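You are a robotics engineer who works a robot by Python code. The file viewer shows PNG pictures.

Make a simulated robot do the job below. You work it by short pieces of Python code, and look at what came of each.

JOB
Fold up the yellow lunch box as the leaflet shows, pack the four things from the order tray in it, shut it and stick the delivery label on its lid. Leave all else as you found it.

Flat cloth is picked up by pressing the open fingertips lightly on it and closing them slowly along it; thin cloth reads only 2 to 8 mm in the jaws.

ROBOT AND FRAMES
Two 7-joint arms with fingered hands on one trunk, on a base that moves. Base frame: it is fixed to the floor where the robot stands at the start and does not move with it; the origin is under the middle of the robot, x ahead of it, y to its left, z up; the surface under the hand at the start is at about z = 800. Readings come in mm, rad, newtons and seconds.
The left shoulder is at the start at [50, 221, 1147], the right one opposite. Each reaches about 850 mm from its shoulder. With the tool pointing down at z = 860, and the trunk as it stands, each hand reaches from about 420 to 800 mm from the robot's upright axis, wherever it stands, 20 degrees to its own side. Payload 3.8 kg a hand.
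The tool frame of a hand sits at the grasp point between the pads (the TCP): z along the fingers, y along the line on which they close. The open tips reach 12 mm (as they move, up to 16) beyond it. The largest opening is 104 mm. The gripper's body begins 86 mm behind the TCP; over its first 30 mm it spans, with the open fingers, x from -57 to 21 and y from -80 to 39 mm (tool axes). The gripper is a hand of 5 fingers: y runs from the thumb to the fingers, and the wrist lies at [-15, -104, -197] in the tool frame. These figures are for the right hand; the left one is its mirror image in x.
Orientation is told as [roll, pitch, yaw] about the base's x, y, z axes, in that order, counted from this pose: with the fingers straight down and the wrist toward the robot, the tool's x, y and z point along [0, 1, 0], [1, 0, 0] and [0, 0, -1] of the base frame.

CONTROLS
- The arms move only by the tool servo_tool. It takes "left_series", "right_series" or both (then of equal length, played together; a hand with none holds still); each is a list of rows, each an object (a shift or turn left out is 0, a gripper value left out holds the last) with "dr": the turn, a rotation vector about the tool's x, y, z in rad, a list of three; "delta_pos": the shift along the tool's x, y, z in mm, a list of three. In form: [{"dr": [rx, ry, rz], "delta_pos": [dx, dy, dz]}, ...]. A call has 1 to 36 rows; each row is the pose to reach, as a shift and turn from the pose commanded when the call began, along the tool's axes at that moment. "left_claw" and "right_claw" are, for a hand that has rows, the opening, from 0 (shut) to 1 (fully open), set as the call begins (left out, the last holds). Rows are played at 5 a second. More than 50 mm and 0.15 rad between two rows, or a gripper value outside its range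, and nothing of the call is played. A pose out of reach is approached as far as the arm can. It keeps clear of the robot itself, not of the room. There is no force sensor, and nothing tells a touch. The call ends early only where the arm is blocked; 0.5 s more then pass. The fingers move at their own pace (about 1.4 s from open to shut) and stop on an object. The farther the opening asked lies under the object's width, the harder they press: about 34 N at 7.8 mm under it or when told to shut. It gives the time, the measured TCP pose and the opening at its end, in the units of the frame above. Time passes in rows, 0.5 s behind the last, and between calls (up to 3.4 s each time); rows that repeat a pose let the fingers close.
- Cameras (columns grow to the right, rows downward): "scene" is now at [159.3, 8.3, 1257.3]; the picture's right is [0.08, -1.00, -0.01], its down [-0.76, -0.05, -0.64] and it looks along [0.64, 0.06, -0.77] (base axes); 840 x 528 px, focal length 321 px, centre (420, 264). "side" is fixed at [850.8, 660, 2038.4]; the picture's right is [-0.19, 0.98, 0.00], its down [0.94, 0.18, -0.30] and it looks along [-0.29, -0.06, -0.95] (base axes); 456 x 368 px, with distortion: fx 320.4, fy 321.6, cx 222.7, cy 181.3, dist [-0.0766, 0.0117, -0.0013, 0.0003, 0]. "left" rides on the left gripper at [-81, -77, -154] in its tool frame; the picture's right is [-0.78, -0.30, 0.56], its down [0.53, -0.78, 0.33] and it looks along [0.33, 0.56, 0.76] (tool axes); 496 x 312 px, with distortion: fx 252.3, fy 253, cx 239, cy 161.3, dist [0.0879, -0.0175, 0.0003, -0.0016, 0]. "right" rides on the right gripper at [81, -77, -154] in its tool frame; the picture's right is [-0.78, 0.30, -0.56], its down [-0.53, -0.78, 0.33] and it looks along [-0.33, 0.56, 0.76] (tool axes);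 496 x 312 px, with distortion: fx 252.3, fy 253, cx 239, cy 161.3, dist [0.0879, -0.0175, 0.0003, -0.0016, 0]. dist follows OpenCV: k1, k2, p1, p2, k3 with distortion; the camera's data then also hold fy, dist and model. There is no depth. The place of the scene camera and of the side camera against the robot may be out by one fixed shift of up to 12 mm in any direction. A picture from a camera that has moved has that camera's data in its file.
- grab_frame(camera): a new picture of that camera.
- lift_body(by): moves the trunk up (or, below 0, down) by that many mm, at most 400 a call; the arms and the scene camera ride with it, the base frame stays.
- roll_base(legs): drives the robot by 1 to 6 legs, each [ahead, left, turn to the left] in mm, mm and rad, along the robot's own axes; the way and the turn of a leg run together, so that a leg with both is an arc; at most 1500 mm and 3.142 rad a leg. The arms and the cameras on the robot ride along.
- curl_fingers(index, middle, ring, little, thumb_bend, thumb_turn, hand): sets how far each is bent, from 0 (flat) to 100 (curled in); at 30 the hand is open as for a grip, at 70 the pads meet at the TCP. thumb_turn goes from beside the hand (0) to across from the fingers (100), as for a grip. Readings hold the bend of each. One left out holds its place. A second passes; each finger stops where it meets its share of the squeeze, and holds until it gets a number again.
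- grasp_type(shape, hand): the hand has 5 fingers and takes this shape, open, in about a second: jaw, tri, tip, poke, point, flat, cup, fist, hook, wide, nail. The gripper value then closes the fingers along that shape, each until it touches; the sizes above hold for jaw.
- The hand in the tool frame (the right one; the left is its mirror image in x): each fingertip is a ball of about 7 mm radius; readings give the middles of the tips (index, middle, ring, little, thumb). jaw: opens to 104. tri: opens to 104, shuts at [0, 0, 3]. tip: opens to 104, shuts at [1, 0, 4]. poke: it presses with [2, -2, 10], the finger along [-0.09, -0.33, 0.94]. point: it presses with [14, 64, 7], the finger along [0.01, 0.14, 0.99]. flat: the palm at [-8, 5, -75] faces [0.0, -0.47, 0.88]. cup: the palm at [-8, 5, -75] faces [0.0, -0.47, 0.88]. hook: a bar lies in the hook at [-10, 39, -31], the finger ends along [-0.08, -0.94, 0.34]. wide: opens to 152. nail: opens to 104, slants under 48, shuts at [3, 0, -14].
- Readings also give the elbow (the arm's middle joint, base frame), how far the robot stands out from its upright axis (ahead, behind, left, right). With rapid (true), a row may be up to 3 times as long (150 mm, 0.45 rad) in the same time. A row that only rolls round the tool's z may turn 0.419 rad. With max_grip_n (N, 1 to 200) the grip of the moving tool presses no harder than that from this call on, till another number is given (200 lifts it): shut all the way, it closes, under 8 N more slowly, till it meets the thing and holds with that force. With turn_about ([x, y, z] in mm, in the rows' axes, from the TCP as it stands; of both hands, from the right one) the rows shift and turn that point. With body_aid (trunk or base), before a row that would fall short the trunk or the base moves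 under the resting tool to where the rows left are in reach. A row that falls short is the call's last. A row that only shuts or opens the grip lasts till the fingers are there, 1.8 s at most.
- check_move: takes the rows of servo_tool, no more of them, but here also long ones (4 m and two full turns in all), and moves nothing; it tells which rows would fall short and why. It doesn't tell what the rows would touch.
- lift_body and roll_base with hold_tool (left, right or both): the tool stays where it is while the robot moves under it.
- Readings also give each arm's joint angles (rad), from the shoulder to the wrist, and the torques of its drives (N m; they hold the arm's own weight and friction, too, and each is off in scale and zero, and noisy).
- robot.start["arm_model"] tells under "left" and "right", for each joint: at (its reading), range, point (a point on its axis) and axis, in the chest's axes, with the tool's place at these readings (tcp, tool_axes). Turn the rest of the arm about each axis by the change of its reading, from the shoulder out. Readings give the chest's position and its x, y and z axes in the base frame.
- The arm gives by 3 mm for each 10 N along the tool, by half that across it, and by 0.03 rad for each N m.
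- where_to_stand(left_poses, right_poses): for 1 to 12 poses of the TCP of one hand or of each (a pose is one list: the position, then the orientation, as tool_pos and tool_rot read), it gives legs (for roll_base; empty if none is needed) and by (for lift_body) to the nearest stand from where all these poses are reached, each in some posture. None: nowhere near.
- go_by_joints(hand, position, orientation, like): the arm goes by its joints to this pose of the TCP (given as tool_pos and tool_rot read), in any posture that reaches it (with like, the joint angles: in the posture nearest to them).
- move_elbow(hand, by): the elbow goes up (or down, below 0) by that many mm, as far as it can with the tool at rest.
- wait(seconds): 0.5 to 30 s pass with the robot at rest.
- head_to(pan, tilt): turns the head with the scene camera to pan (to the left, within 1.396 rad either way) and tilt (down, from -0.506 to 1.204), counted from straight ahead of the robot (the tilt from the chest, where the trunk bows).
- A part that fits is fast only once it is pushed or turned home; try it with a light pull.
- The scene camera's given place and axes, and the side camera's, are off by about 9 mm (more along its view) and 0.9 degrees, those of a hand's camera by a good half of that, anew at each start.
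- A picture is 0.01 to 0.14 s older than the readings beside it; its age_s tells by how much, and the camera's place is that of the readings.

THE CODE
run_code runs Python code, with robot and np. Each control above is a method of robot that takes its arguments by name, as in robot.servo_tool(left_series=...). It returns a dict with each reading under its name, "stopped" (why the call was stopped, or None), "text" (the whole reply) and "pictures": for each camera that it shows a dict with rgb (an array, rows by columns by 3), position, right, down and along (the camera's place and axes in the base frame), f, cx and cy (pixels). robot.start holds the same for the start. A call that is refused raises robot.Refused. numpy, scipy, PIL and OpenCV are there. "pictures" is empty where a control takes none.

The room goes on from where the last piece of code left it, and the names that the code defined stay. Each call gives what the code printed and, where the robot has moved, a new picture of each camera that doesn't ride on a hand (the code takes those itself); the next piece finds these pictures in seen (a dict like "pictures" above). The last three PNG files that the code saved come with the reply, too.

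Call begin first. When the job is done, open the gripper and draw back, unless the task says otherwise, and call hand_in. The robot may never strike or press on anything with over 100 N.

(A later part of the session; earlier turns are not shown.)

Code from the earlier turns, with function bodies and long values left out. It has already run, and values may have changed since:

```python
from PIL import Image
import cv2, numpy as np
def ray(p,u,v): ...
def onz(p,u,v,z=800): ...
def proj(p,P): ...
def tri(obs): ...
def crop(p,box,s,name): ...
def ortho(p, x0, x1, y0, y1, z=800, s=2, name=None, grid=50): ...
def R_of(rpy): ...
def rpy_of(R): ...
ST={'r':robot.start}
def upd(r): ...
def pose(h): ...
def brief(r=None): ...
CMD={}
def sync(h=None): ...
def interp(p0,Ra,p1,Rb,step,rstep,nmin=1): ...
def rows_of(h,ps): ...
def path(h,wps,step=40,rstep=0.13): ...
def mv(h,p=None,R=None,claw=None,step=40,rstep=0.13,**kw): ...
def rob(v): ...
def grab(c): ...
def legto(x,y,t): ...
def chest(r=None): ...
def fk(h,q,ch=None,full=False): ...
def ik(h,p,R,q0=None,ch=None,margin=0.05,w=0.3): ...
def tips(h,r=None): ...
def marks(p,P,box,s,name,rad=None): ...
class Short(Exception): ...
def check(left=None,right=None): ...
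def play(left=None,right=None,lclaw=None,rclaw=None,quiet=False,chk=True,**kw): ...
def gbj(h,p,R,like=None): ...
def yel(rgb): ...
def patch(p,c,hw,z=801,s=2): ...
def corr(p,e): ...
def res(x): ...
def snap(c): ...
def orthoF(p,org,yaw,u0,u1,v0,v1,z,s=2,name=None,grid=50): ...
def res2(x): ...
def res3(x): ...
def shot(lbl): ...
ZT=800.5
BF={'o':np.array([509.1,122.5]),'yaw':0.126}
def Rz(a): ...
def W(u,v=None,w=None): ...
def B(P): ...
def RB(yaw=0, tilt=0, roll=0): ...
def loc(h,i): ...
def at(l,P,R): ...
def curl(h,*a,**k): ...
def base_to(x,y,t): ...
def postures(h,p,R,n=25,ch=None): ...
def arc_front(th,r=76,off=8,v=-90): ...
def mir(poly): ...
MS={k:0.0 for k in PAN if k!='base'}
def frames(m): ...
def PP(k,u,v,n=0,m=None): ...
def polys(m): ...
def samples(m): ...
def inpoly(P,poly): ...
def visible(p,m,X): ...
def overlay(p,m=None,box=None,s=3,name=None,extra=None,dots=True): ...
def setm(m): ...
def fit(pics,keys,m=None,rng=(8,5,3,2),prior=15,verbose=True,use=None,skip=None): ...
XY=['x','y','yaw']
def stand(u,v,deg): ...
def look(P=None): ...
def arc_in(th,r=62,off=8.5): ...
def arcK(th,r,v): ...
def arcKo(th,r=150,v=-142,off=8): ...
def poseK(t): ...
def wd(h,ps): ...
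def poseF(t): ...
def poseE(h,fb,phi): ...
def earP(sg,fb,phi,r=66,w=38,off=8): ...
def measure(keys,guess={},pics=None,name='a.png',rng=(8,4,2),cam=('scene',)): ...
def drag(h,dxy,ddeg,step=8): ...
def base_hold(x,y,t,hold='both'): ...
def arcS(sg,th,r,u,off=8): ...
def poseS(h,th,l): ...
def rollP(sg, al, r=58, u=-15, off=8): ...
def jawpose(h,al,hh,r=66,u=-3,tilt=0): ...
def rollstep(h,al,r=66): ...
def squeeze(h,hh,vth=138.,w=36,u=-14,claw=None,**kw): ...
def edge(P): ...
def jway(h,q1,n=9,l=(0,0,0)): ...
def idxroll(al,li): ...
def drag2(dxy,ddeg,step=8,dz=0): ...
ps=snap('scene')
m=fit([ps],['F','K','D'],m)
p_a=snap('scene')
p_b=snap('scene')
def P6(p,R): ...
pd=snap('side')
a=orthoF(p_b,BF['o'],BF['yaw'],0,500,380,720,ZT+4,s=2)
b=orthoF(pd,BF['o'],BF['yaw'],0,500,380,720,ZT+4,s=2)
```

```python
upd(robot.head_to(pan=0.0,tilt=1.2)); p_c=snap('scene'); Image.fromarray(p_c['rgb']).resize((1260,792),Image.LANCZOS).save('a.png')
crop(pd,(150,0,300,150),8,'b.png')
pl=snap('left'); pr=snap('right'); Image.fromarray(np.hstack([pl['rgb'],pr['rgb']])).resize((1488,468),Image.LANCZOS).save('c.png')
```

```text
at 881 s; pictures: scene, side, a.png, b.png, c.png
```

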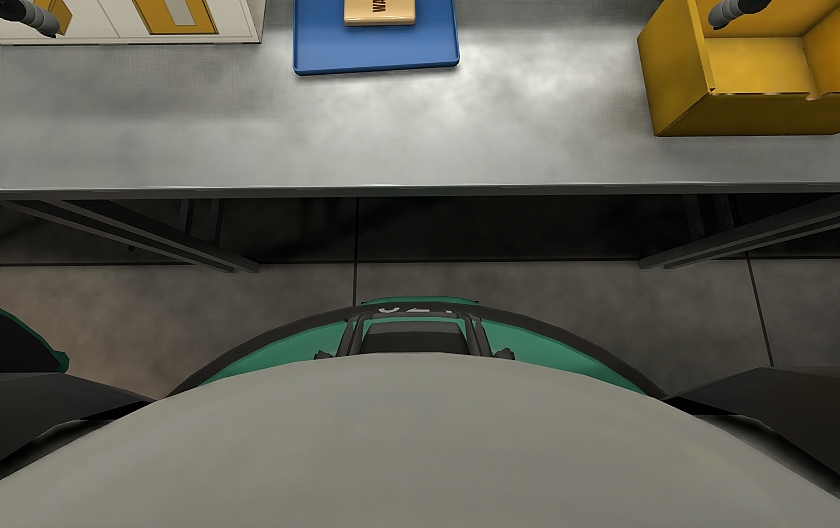

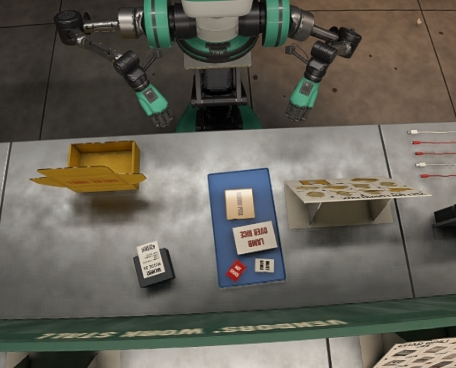

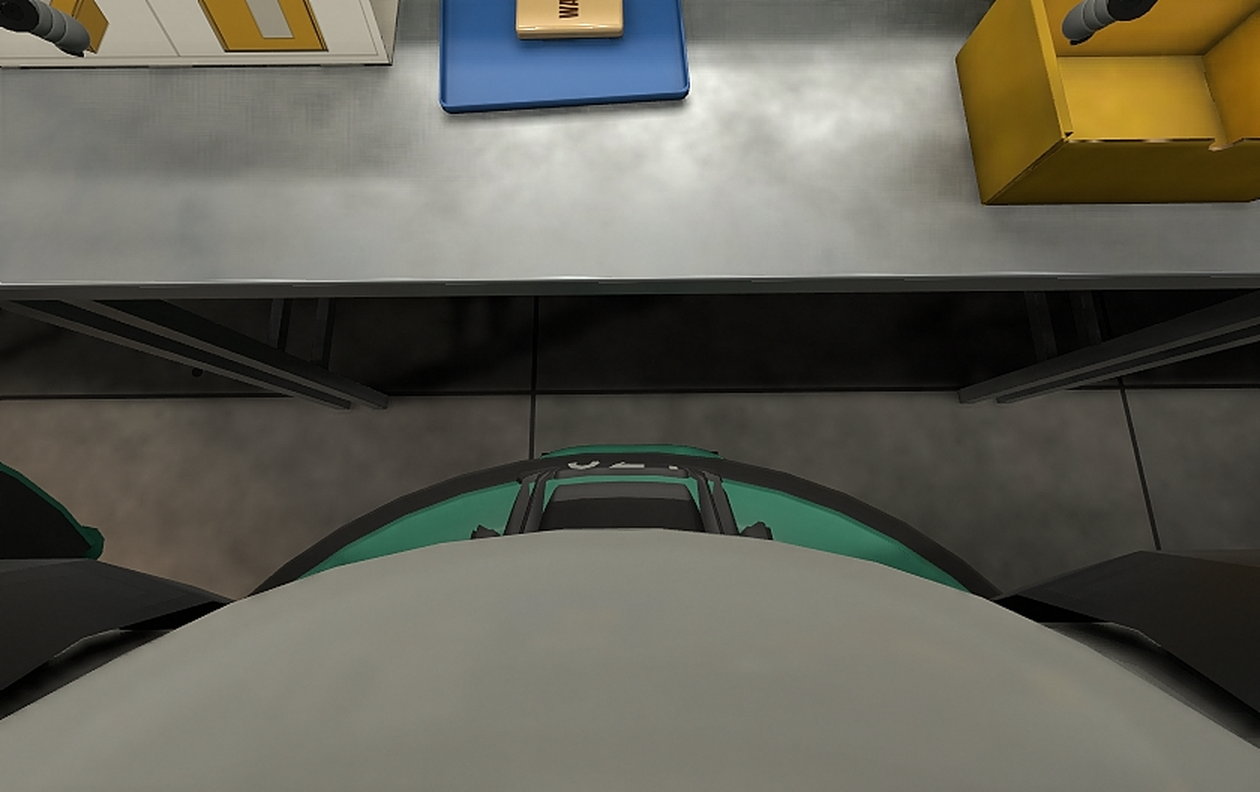

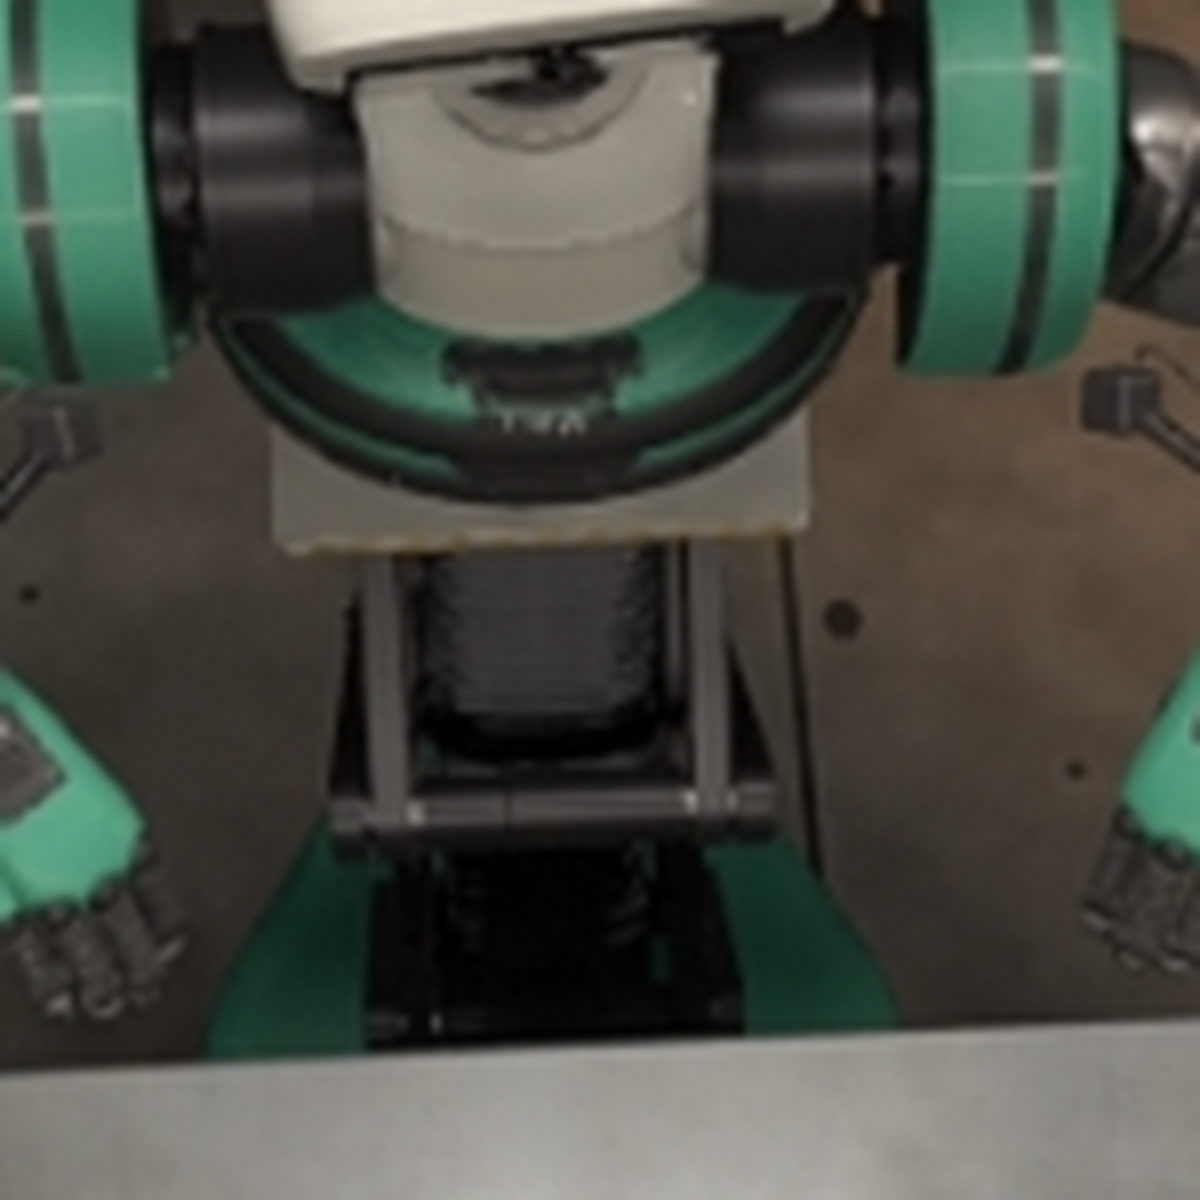

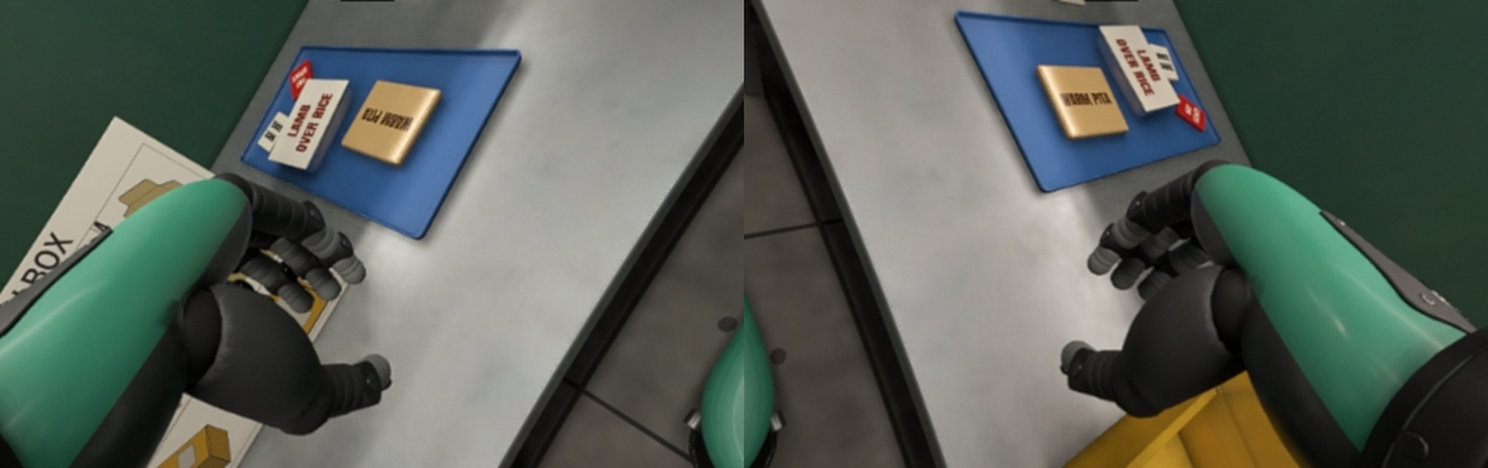

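```python
for yaw,tl,u,v,w in [(-120,35,-230,720,120),(-110,35,-250,720,120),(-100,35,-280,740,120),(-100,25,-280,740,120)]:
    P=(W(u,v,w),RB(yaw,tl)); ok,t=check(left=path('left',[P])); print(yaw,ok,t[:150],wd('left',[P]))
    if ok: break
if ok:
    mv('left',*P); pl1=snap('left'); overlay(pl1,name='a.png',box=(0,0,496,312),s=2.8,dots=False); print(B(pl1['position']))
```

```text
-120 True every row is in reach [384]
left [121.5 756.2 921.9] [0.003, -0.616, -1.854] err [-0.7 -0.5  1.4] 0.006 gap 35.1 q [-0.12, 1.05, 0.23, 2.01, 2.37, -1.85, -1.51]
[-228.2  894.1  203. ]
at 884 s; pictures: scene, side, a.png
```

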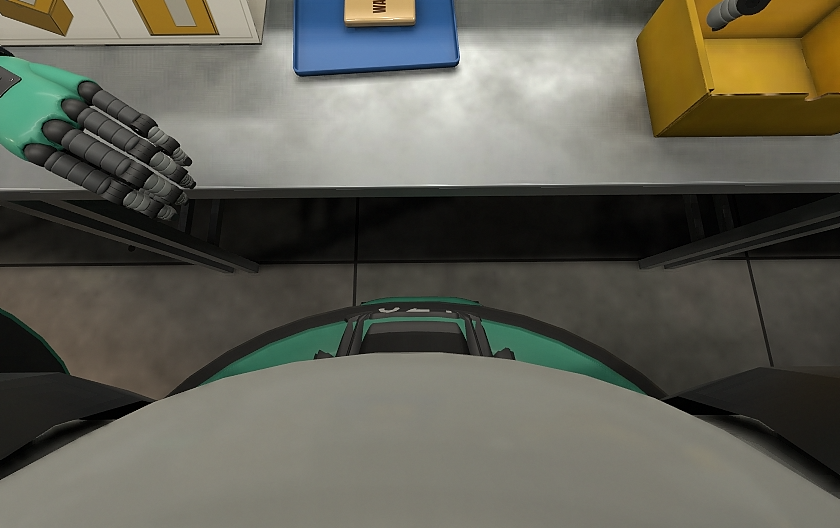

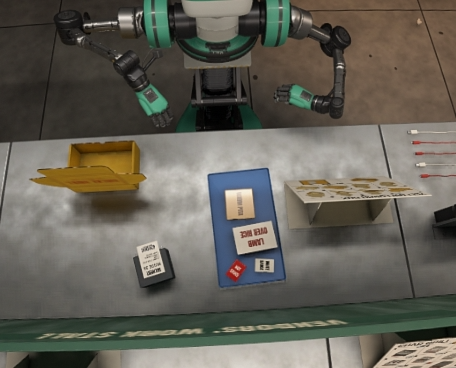

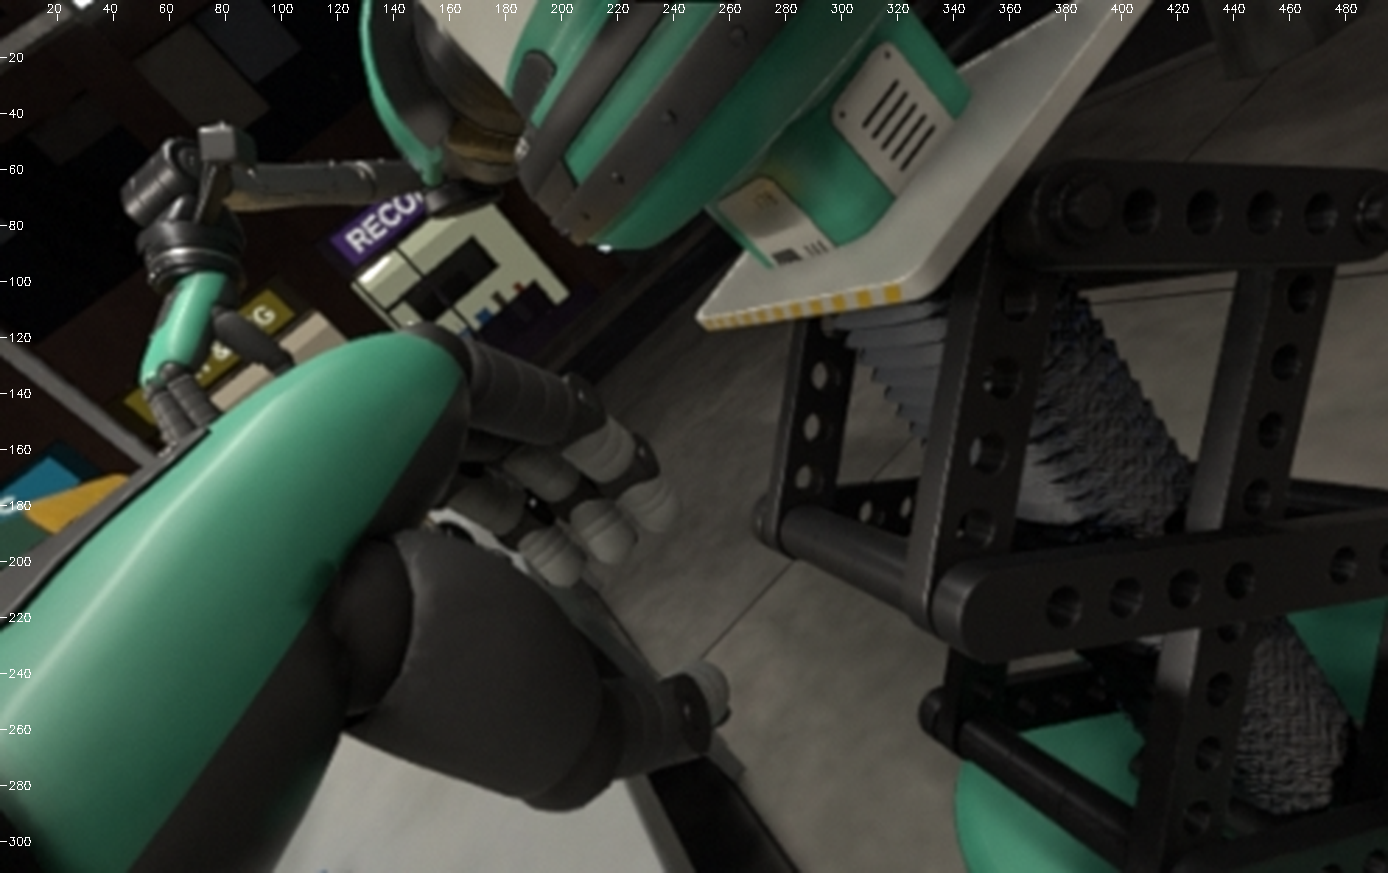

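```python
pd=snap('side')
x,y,t=ST['r']['robot x, y, heading']
def RBt(P): return (np.array(P)-[x,y,0])@Rz(t)
for n,a,b in [('plate R',(249,115),(185,68.7)),('plate L',(326,103),(251,66)),('knee L',(345,219),(245.6,101)),('knee R',(274,185),(192.5,103.7)),('belly',(205,87),(216,62)),('knee2 R',(333,253),(197,128))]:
    X,e=tri([(pl1,*a),(pd,*b)]); print(n,RBt(X),e)
print(RBt(onz(p_c,420,297,250)),RBt(onz(p_c,420,297,100)),RBt(p_c['position']))
for uv in [(258,271),(234,271),(641,266),(667,268)]: print(B(onz(p_c,*uv,0)))
print(B(onz(p_c,420,186,800)), [ (z,B(onz(p_c,420,196,z))[0].round()) for z in (780,770,760,750)])
```

```text
plate R [  71.4 -134.2  893.5] [0.8, 0.8]
plate L [ 74.4 146.6 893.1] [2.1, 2.1]
knee L [144.9 129.  735.5] [0.5, 0.5]
knee R [ 139.8 -118.5  728.7] [2.0, 2.0]
belly [ 139.4   -4.  1006.6] [5.9, 5.9]
knee2 R [ 136.6 -116.6  469.8] [0.3, 0.3]
[224.9  -3.8 250. ] [240.9  -3.9 100. ] [ 121.2   -3.2 1218.2]
[-125.1 1092.  -800.5]
[-124.3 1184.8 -800.5]
[-117.9 -390.6 -800.5]
[-126.7 -490.  -800.5]
[-160.5  465.6   -0.5] [(780, np.float64(-167.0)), (770, np.float64(-162.0)), (760, np.float64(-158.0)), (750, np.float64(-153.0))]
at 884 s; pictures: none, as the robot has not moved
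```

```python
mv('left',W(-190,760,200),RB(-50,0))
def grid(p,box,s,name=None):
    return overlay(p,box=box,s=s,name=name,dots=False)
grid(pl,(150,20,360,170),6.5,'a.png'); grid(pr,(130,0,340,140),6.5,'b.png'); grid(p_b,(340,215,500,365),7,'c.png')
print('leaflet',B(onz(p_b,323,326,ZT)),tri([(p_b,321,163),(pd,305,202.7)]),B(tri([(p_b,321,163),(pd,305,202.7)])[0]))
```

```text
left [ 152.   804.3 1000.5] [0.004, -0.003, -0.627] err [ 0.5 -0.8  0. ] 0.007 gap 35.1 q [-0.45, 1.0, 1.1, 2.51, 1.82, -1.56, -0.3]
leaflet [ 84.8 713.2   0. ] (array([ 574.4,  863.9, 1066.8]), [5.3, 5.3]) [234.8 716.3 266.3]
at 887 s; pictures: scene, side, a.png, b.png, c.png
```

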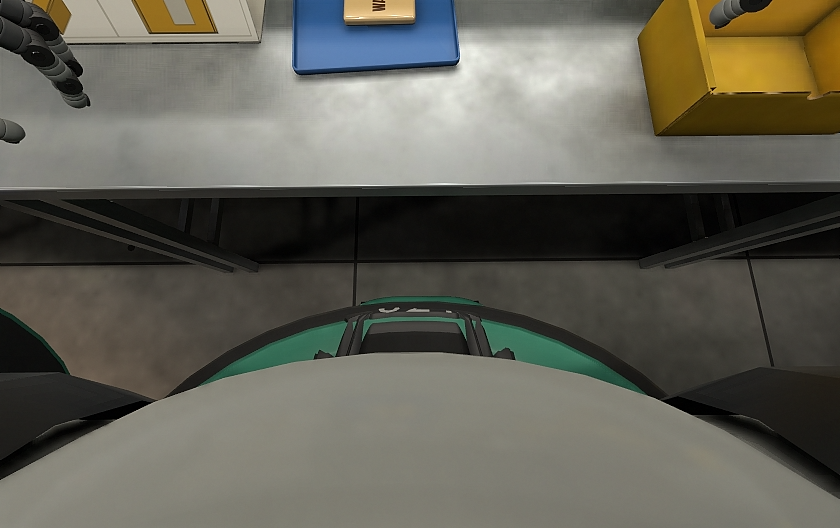

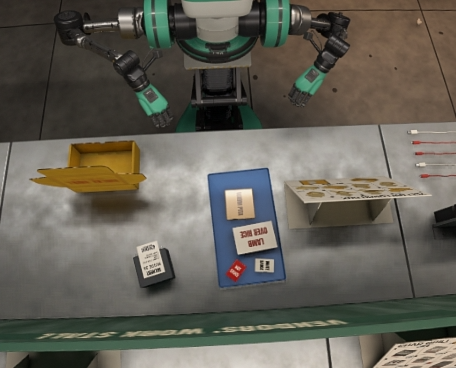

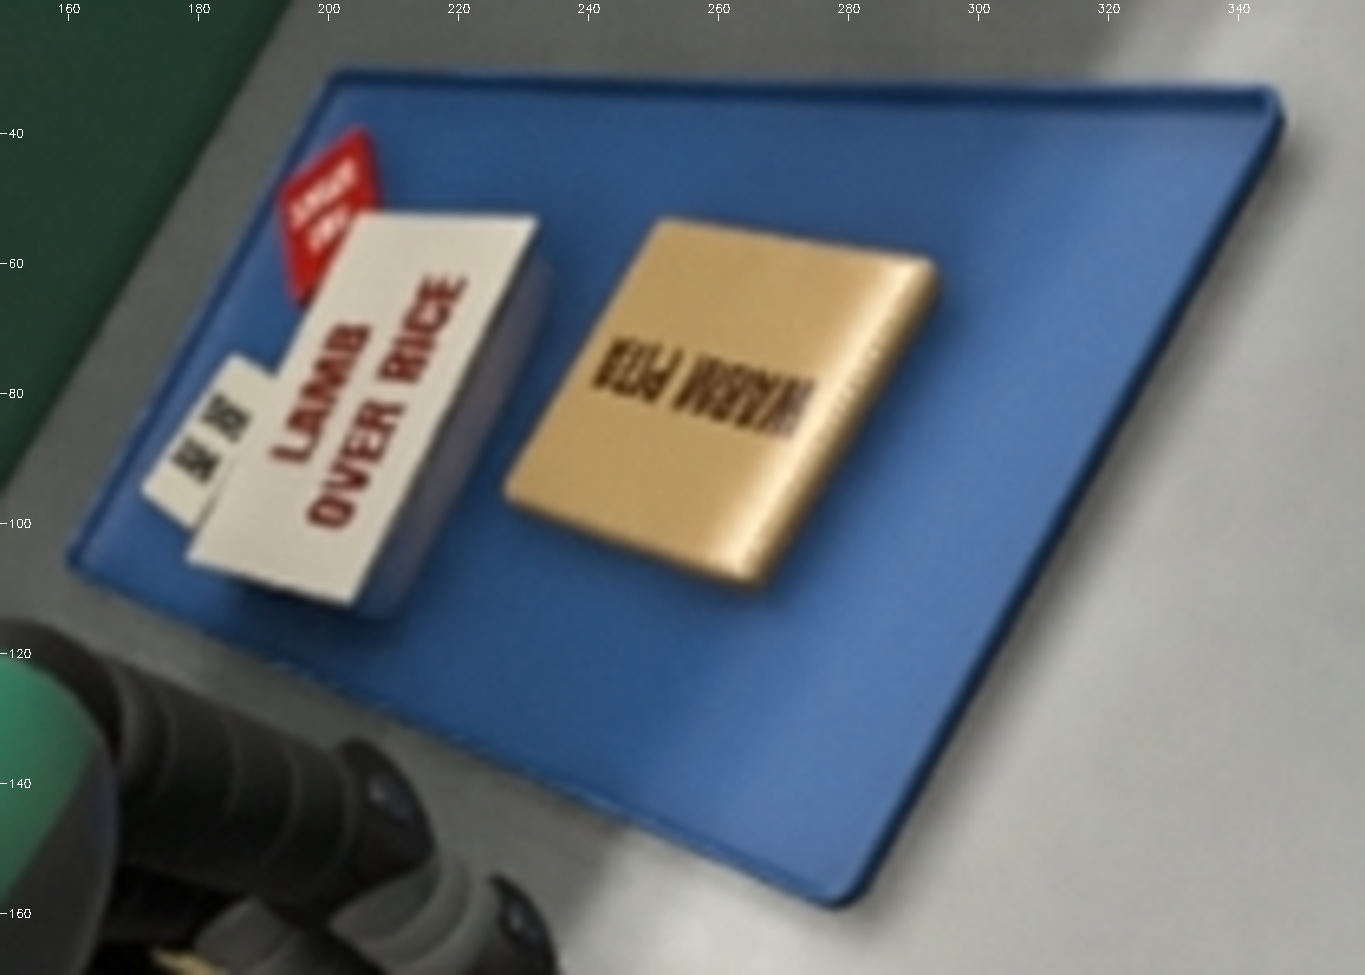

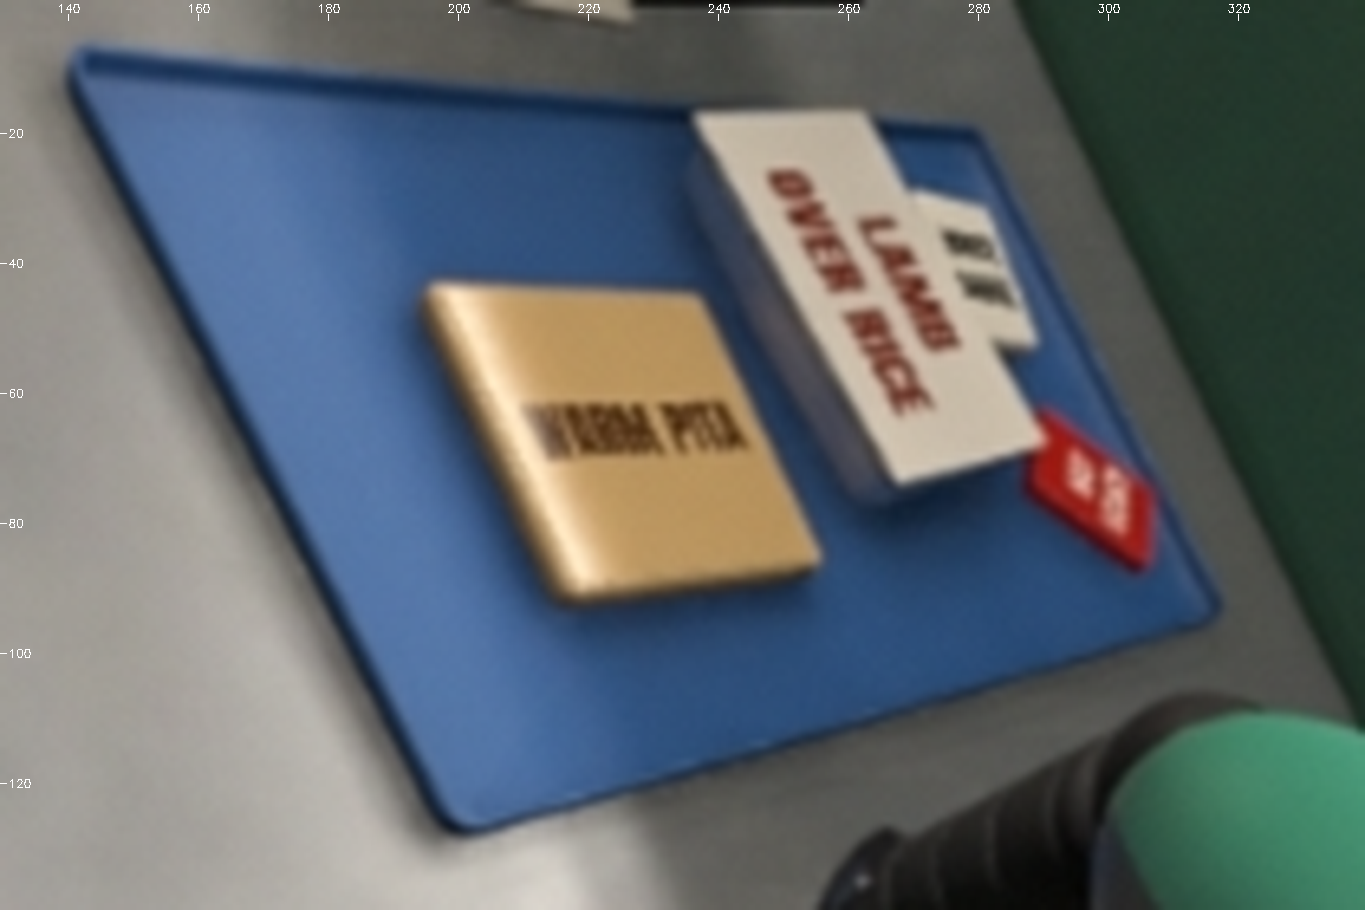

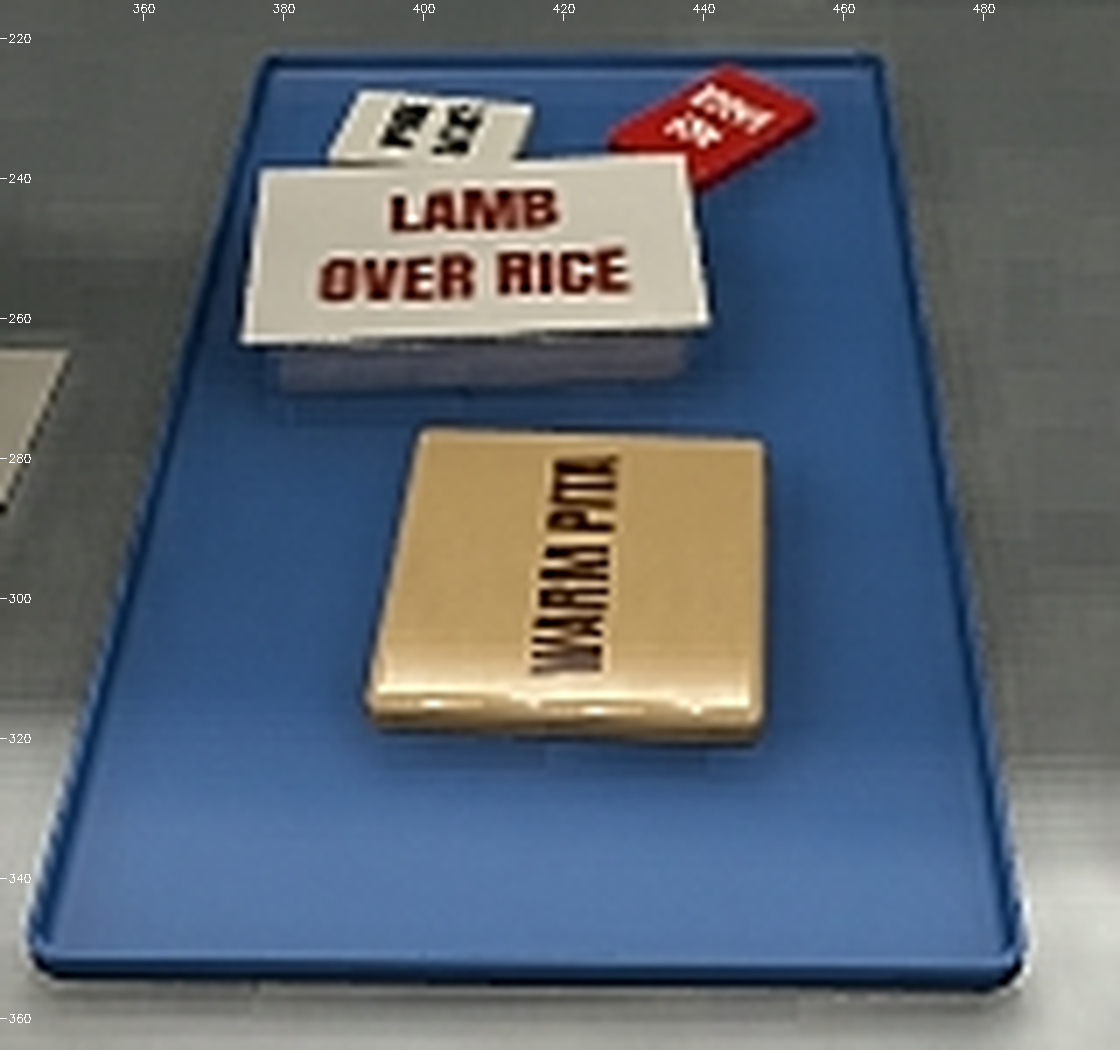

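```python
def px(box0,s,X,Y): return (box0[0]+X/s-0.5,box0[1]+Y/s-0.5)
S=lambda X,Y:(p_b,*px((340,215),7,X,Y)); L=lambda X,Y:(pl,*px((150,20),6.5,X,Y)); Rr=lambda X,Y:(pr,*px((130,0),6.5,X,Y))
obs={'lamb nl':[S(240,343),L(354,604),Rr(692,111)],'lamb nr':[S(711,323),L(539,216),Rr(896,485)],'lamb fr':[S(685,153),L(357,211),Rr(1048,441)],'lamb fl':[S(260,169),L(186,561),Rr(864,110)],
'pita fl':[S(417,430),L(502,492),Rr(702,292)],'pita fr':[S(767,440),L(660,218),Rr(823,562)],'pita nl':[S(365,703),L(760,585),Rr(426,283)],'pita nr':[S(764,715),L(940,262),Rr(565,600)],
'white fl':[S(358,91),L(140,489),Rr(987,208)],'white fr':[S(535,103),L(234,352),Rr(1038,345)],
'red far':[S(731,65),L(277,199),Rr(1157,495)],'red right':[S(816,110),L(364,126),Rr(1143,568)],'red left':[S(608,133),L(298,303),Rr(1044,409)],
'tray nl':[S(32,955),L(842,903),Rr(75,50)],'tray nr':[S(1022,965),L(1280,92),Rr(458,828)]}
for k,o in obs.items():
    X,e=tri(o); print(k,B(X),e)
```

```text
lamb nl [241.1 641.4  33.6] [1.6, 1.0, 0.6]
lamb nr [261.9 491.8  33. ] [1.7, 0.8, 2.1]
lamb fr [361.6 505.3  34.1] [0.8, 0.9, 1.1]
lamb fl [344.7 655.6  31.9] [1.3, 0.6, 0.9]
pita fl [224.8 582.   16.1] [1.7, 0.9, 0.9]
pita fr [226.8 473.4  15.4] [0.8, 0.6, 1.3]
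pita nl [104.6 579.8  15.9] [3.0, 3.0, 0.7]
pita nr [108.2 470.8  14.7] [3.6, 1.0, 2.7]
white fl [434.7 636.1  11. ] [1.8, 1.4, 1.4]
white fr [424.2 566.2  12.7] [1.7, 0.7, 2.1]
red far [469.4 492.9   6.2] [0.6, 0.2, 0.9]
red right [426.2 457.6  12. ] [2.1, 1.3, 2.7]
red left [409.  536.4   9.7] [1.9, 1.2, 0.8]
tray nl [ 22.5 651.7  10.4] [0.5, 1.5, 1.0]
tray nr [ 37.8 406.1   9.9] [1.3, 0.7, 1.6]
at 887 s; pictures: none, as the robot has not moved
```

```python
mv('left',W(-230,760,180),RB(-60,0))
mv('right',W(-120,300,200),RB(30,0))
stand(-480,700,0)
base_to(*W(-378,700,0)[:2],BF['yaw'])
look(W(280,560,0))
upd(robot.grasp_type(shape='wide',hand='right'))
LAMB=np.array([302,573.5]); 
P=[(W(*LAMB,150),RB(7.7)),(W(*LAMB,20),RB(7.7))]
print(wd('right',P),check(right=path('right',P))); brief(); print(B(np.r_[ST['r']['robot x, y, heading'][:2],0]))
```

```text
Traceback (most recent call last):
  File "code119", line 1, in <module>
    mv('left',W(-230,760,180),RB(-60,0))
    ~~^^^^^^^^^^^^^^^^^^^^^^^^^^^^^^^^^^
  File "code4", line 39, in mv
    return play(**{h:ps,h[0]+'claw':claw},**kw)
  File "code14", line 16, in play
    if not ok: raise Short('CHECK: '+t)
               ^^^^^^^^^^^^^^^^^^^^^^^^
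Short: CHECK: left hand would fall short: row 1, 2 (row 1: joint 4 at its end (1 is at the shoulder); short by 13.0 mm and 0.035 rad; the last pose is in reach with the trunk moved by -100.0 mm; with body_aid the robot looks for a place from which the rows are in reach)
at 887 s; pictures: scene, side
```

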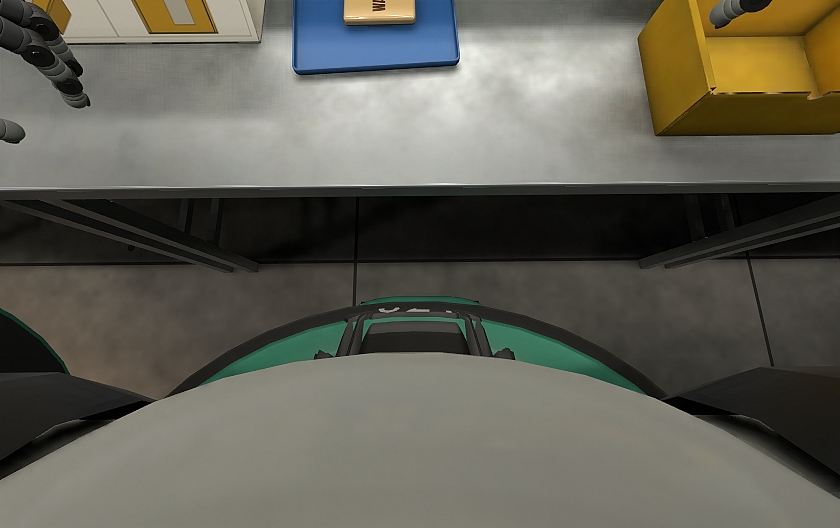

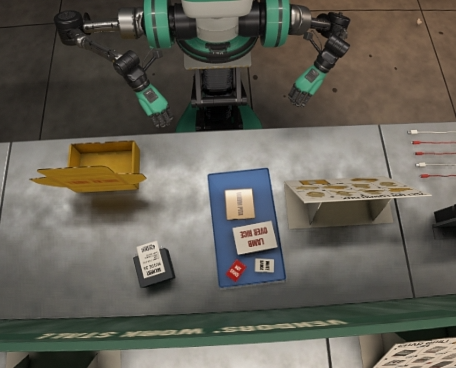

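```python
mv('right',W(-100,290,200),RB(30,0))
stand(-480,700,0)
base_to(*W(-378,700,0)[:2],BF['yaw'])
look(W(280,560,0))
upd(robot.grasp_type(shape='wide',hand='right'))
LAMB=np.array([302,573.5]); 
P=[(W(*LAMB,150),RB(7.7)),(W(*LAMB,20),RB(7.7))]
print(wd('right',P),check(right=path('right',P))); brief(); print(B(np.r_[ST['r']['robot x, y, heading'][:2],0]))
```

```text
right [ 353.   369.  1001.8] [0.005, 0.0, 0.764] err [ 2.1 -1.1  1.3] 0.005 gap 36.8 q [0.91, 1.36, -0.46, 2.49, 1.4, -1.31, 0.53]
base [-120.1, 675.9, 0.248] None
base [-10.3, 699.1, 0.234] None
[525, 536] (True, 'every row is in reach')
t 894.0 stopped None base [-10.7, 699.0, 0.234]
  left [206.3, 1052.7, 1001.6] [0.003, -0.001, -0.639] gap 35.1 jaw elbow [-135.8, 1168.5, 1011.7]
  right [402.2, 615.2, 1001.8] [0.0, -0.002, 0.758] gap 148.2 wide elbow [227.2, 240.8, 1096.3]
[-372.8  695.6 -800.5]
at 894 s; pictures: scene, side
```

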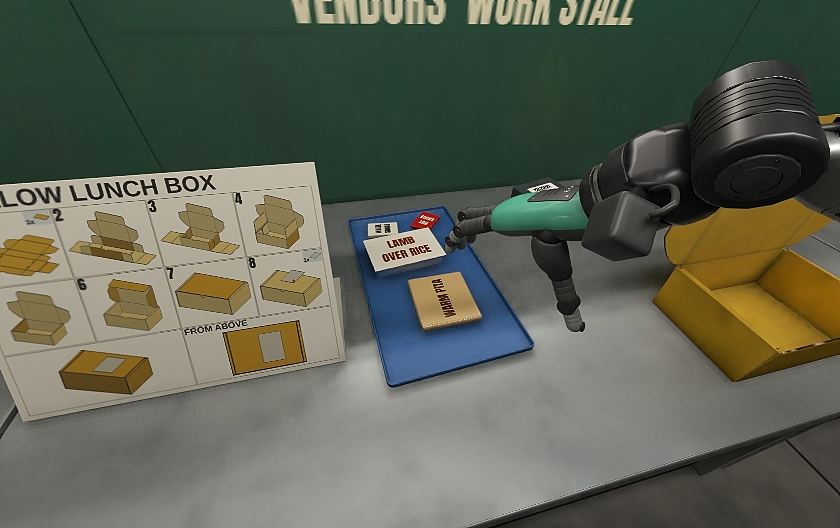

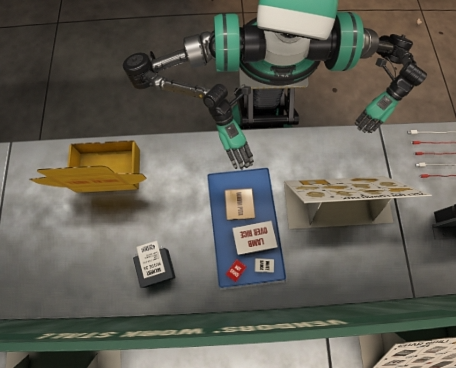

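```python
play(right=path('right',[(W(150,540,150),RB(10)),(W(*LAMB,85),RB(7.7))],step=30),rclaw=0.76)
print(ST['r']['right_fingertips'],ST['r']['right_finger_gap'])
pr4=snap('right'); ps=snap('scene')
def rect(c,yaw,lu,lv,w,n=8):
    c_,s_=np.cos(np.radians(yaw)),np.sin(np.radians(yaw)); out=[]
    C=[(-1,-1),(1,-1),(1,1),(-1,1),(-1,-1)]
    for a,b in zip(C[:-1],C[1:]):
        for t in np.linspace(0,1,n,endpoint=False):
            x=(a[0]+(b[0]-a[0])*t)*lu/2; y=(a[1]+(b[1]-a[1])*t)*lv/2
            out.append(W(c[0]+c_*x-s_*y,c[1]+s_*x+c_*y,w))
    return np.array(out)
E=np.vstack([rect(LAMB,7.7,103,151,33.5),rect((166,526.5),1,120,110,15)])
overlay(pr4,box=(0,0,496,312),s=2.8,name='a.png',extra=E,dots=False); overlay(ps,box=(330,170,550,370),s=5,name='b.png',extra=E,dots=False)
```

```text
right [671.5 738.8 887.6] [0.001, 0.001, 0.374] err [-2.2 -2.4  2.1] 0.002 gap 115.4 q [1.23, 0.45, -0.91, 1.33, 0.7, -1.26, 0.52]
[[6.2, 64.0, 0.0], [-11.0, 65.3, 1.2], [-27.4, 65.7, -2.5], [-42.5, 60.9, -22.1], [0.4, -65.2, -1.3]] 115.4
at 897 s; pictures: scene, side, a.png, b.png
```

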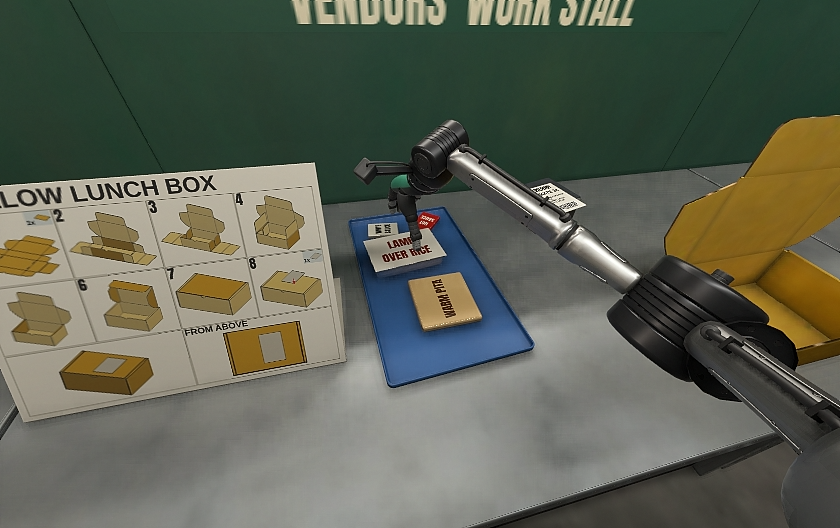

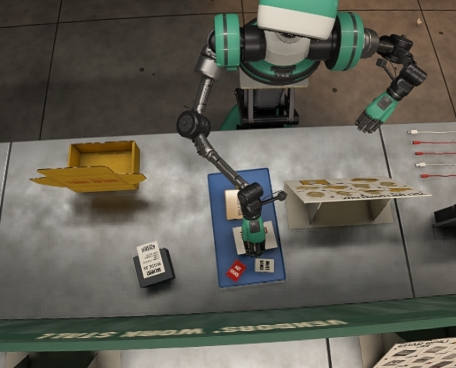

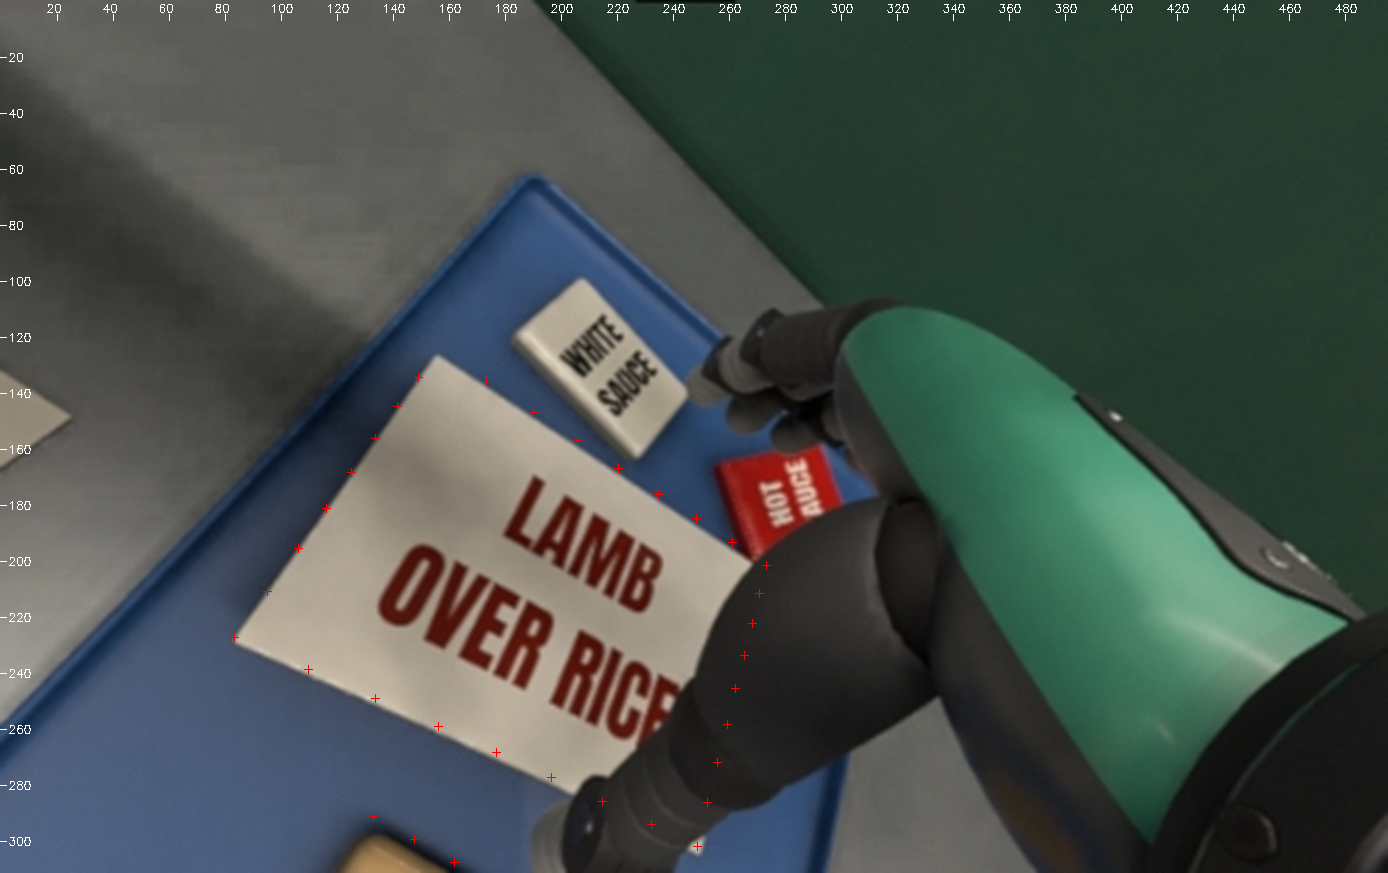

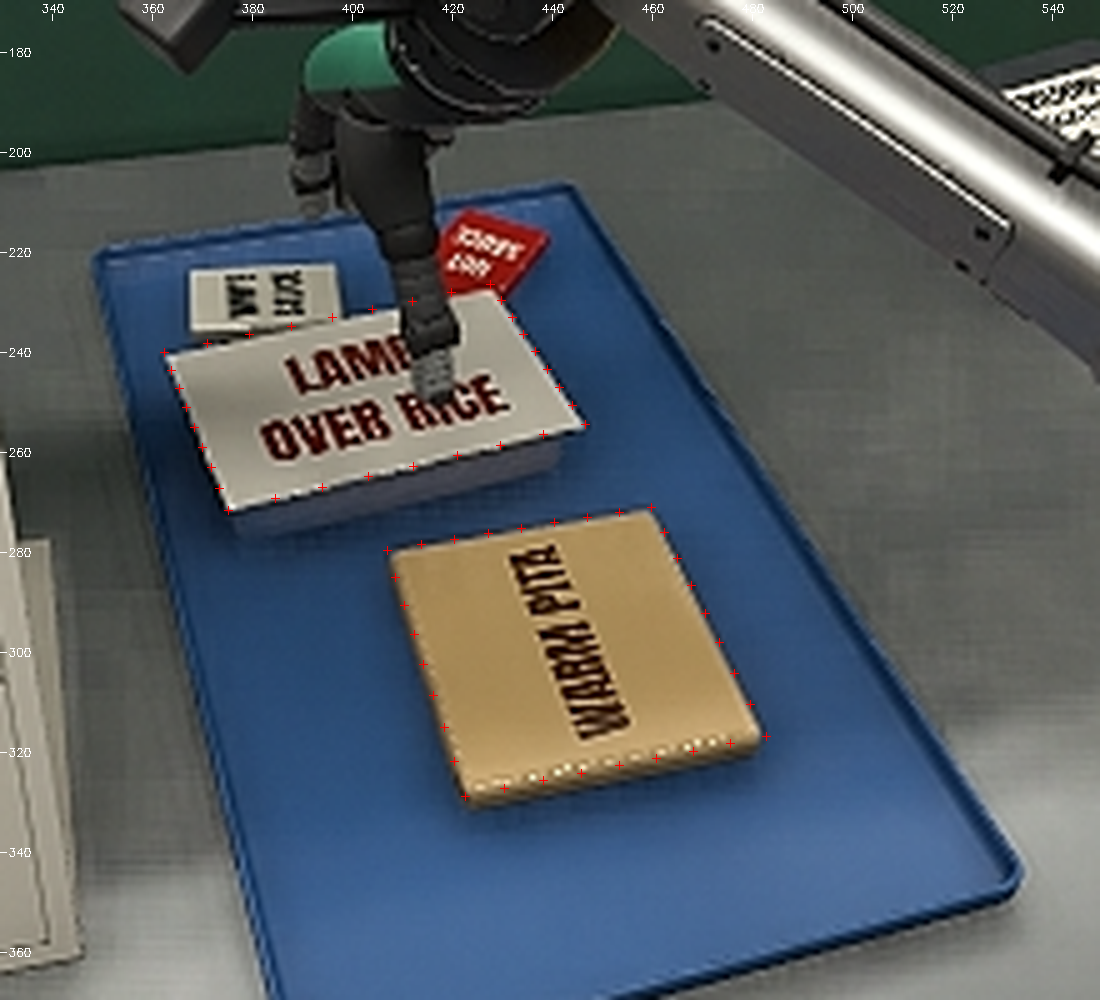

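```python
def fine(h,p,R=None,n=2,tol=1.0):
    for i in range(n):
        q,Q=pose(h); e=np.array(p)-q
        if np.linalg.norm(e)<tol: break
        play(**{h:[(CMD[h][0]+0.8*e,CMD[h][1])]*2},quiet=True)
    print('fine',pose(h)[0]-p)
mv('right',W(*LAMB,48),RB(7.7),step=12); fine('right',W(*LAMB,48))
mv('right',CMD['right'][0]-[0,0,28],step=6); print(B(tips('right')))
pr5=snap('right'); overlay(pr5,box=(0,0,496,312),s=2.8,name='a.png',extra=E,dots=False)
play(right=[CMD['right']]*8,rclaw=0.45,max_grip_n=14); print(B(tips('right')))
pr6=snap('right'); overlay(pr6,box=(0,0,496,312),s=2.8,name='b.png',extra=E,dots=False)
```

```text
right [673.6 741.9 850.2] [0.001, -0.004, 0.375] err [-0.1  0.7  1.7] 0.004 gap 115.4 q [1.17, 0.44, -0.93, 1.3, 0.67, -1.19, 0.53]
fine [ 1.5 -0.2 -0.2]
right [674.5 743.2 820.4] [0.003, -0.004, 0.375] err [-0.8  1.4  1.2] 0.005 gap 115.4 q [1.14, 0.42, -0.94, 1.25, 0.64, -1.13, 0.52]
[[365.8 590.   20.2]
 [369.4 573.1  18.9]
 [372.  556.9  22.6]
 [369.2 541.2  42.1]
 [238.5 566.9  20.9]]
right [674.8 741.5 821.4] [0.003, -0.002, 0.375] err [-0.5 -0.3  2.2] 0.004 gap 88.5 q [1.14, 0.42, -0.94, 1.25, 0.64, -1.13, 0.52]
[[355.5 586.6  17.2]
 [353.8 569.8  17.3]
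 [353.8 553.2  21.3]
 [365.4 538.6  39.5]
 [244.5 566.8  20.3]]
at 903 s; pictures: scene, side, a.png, b.png
```

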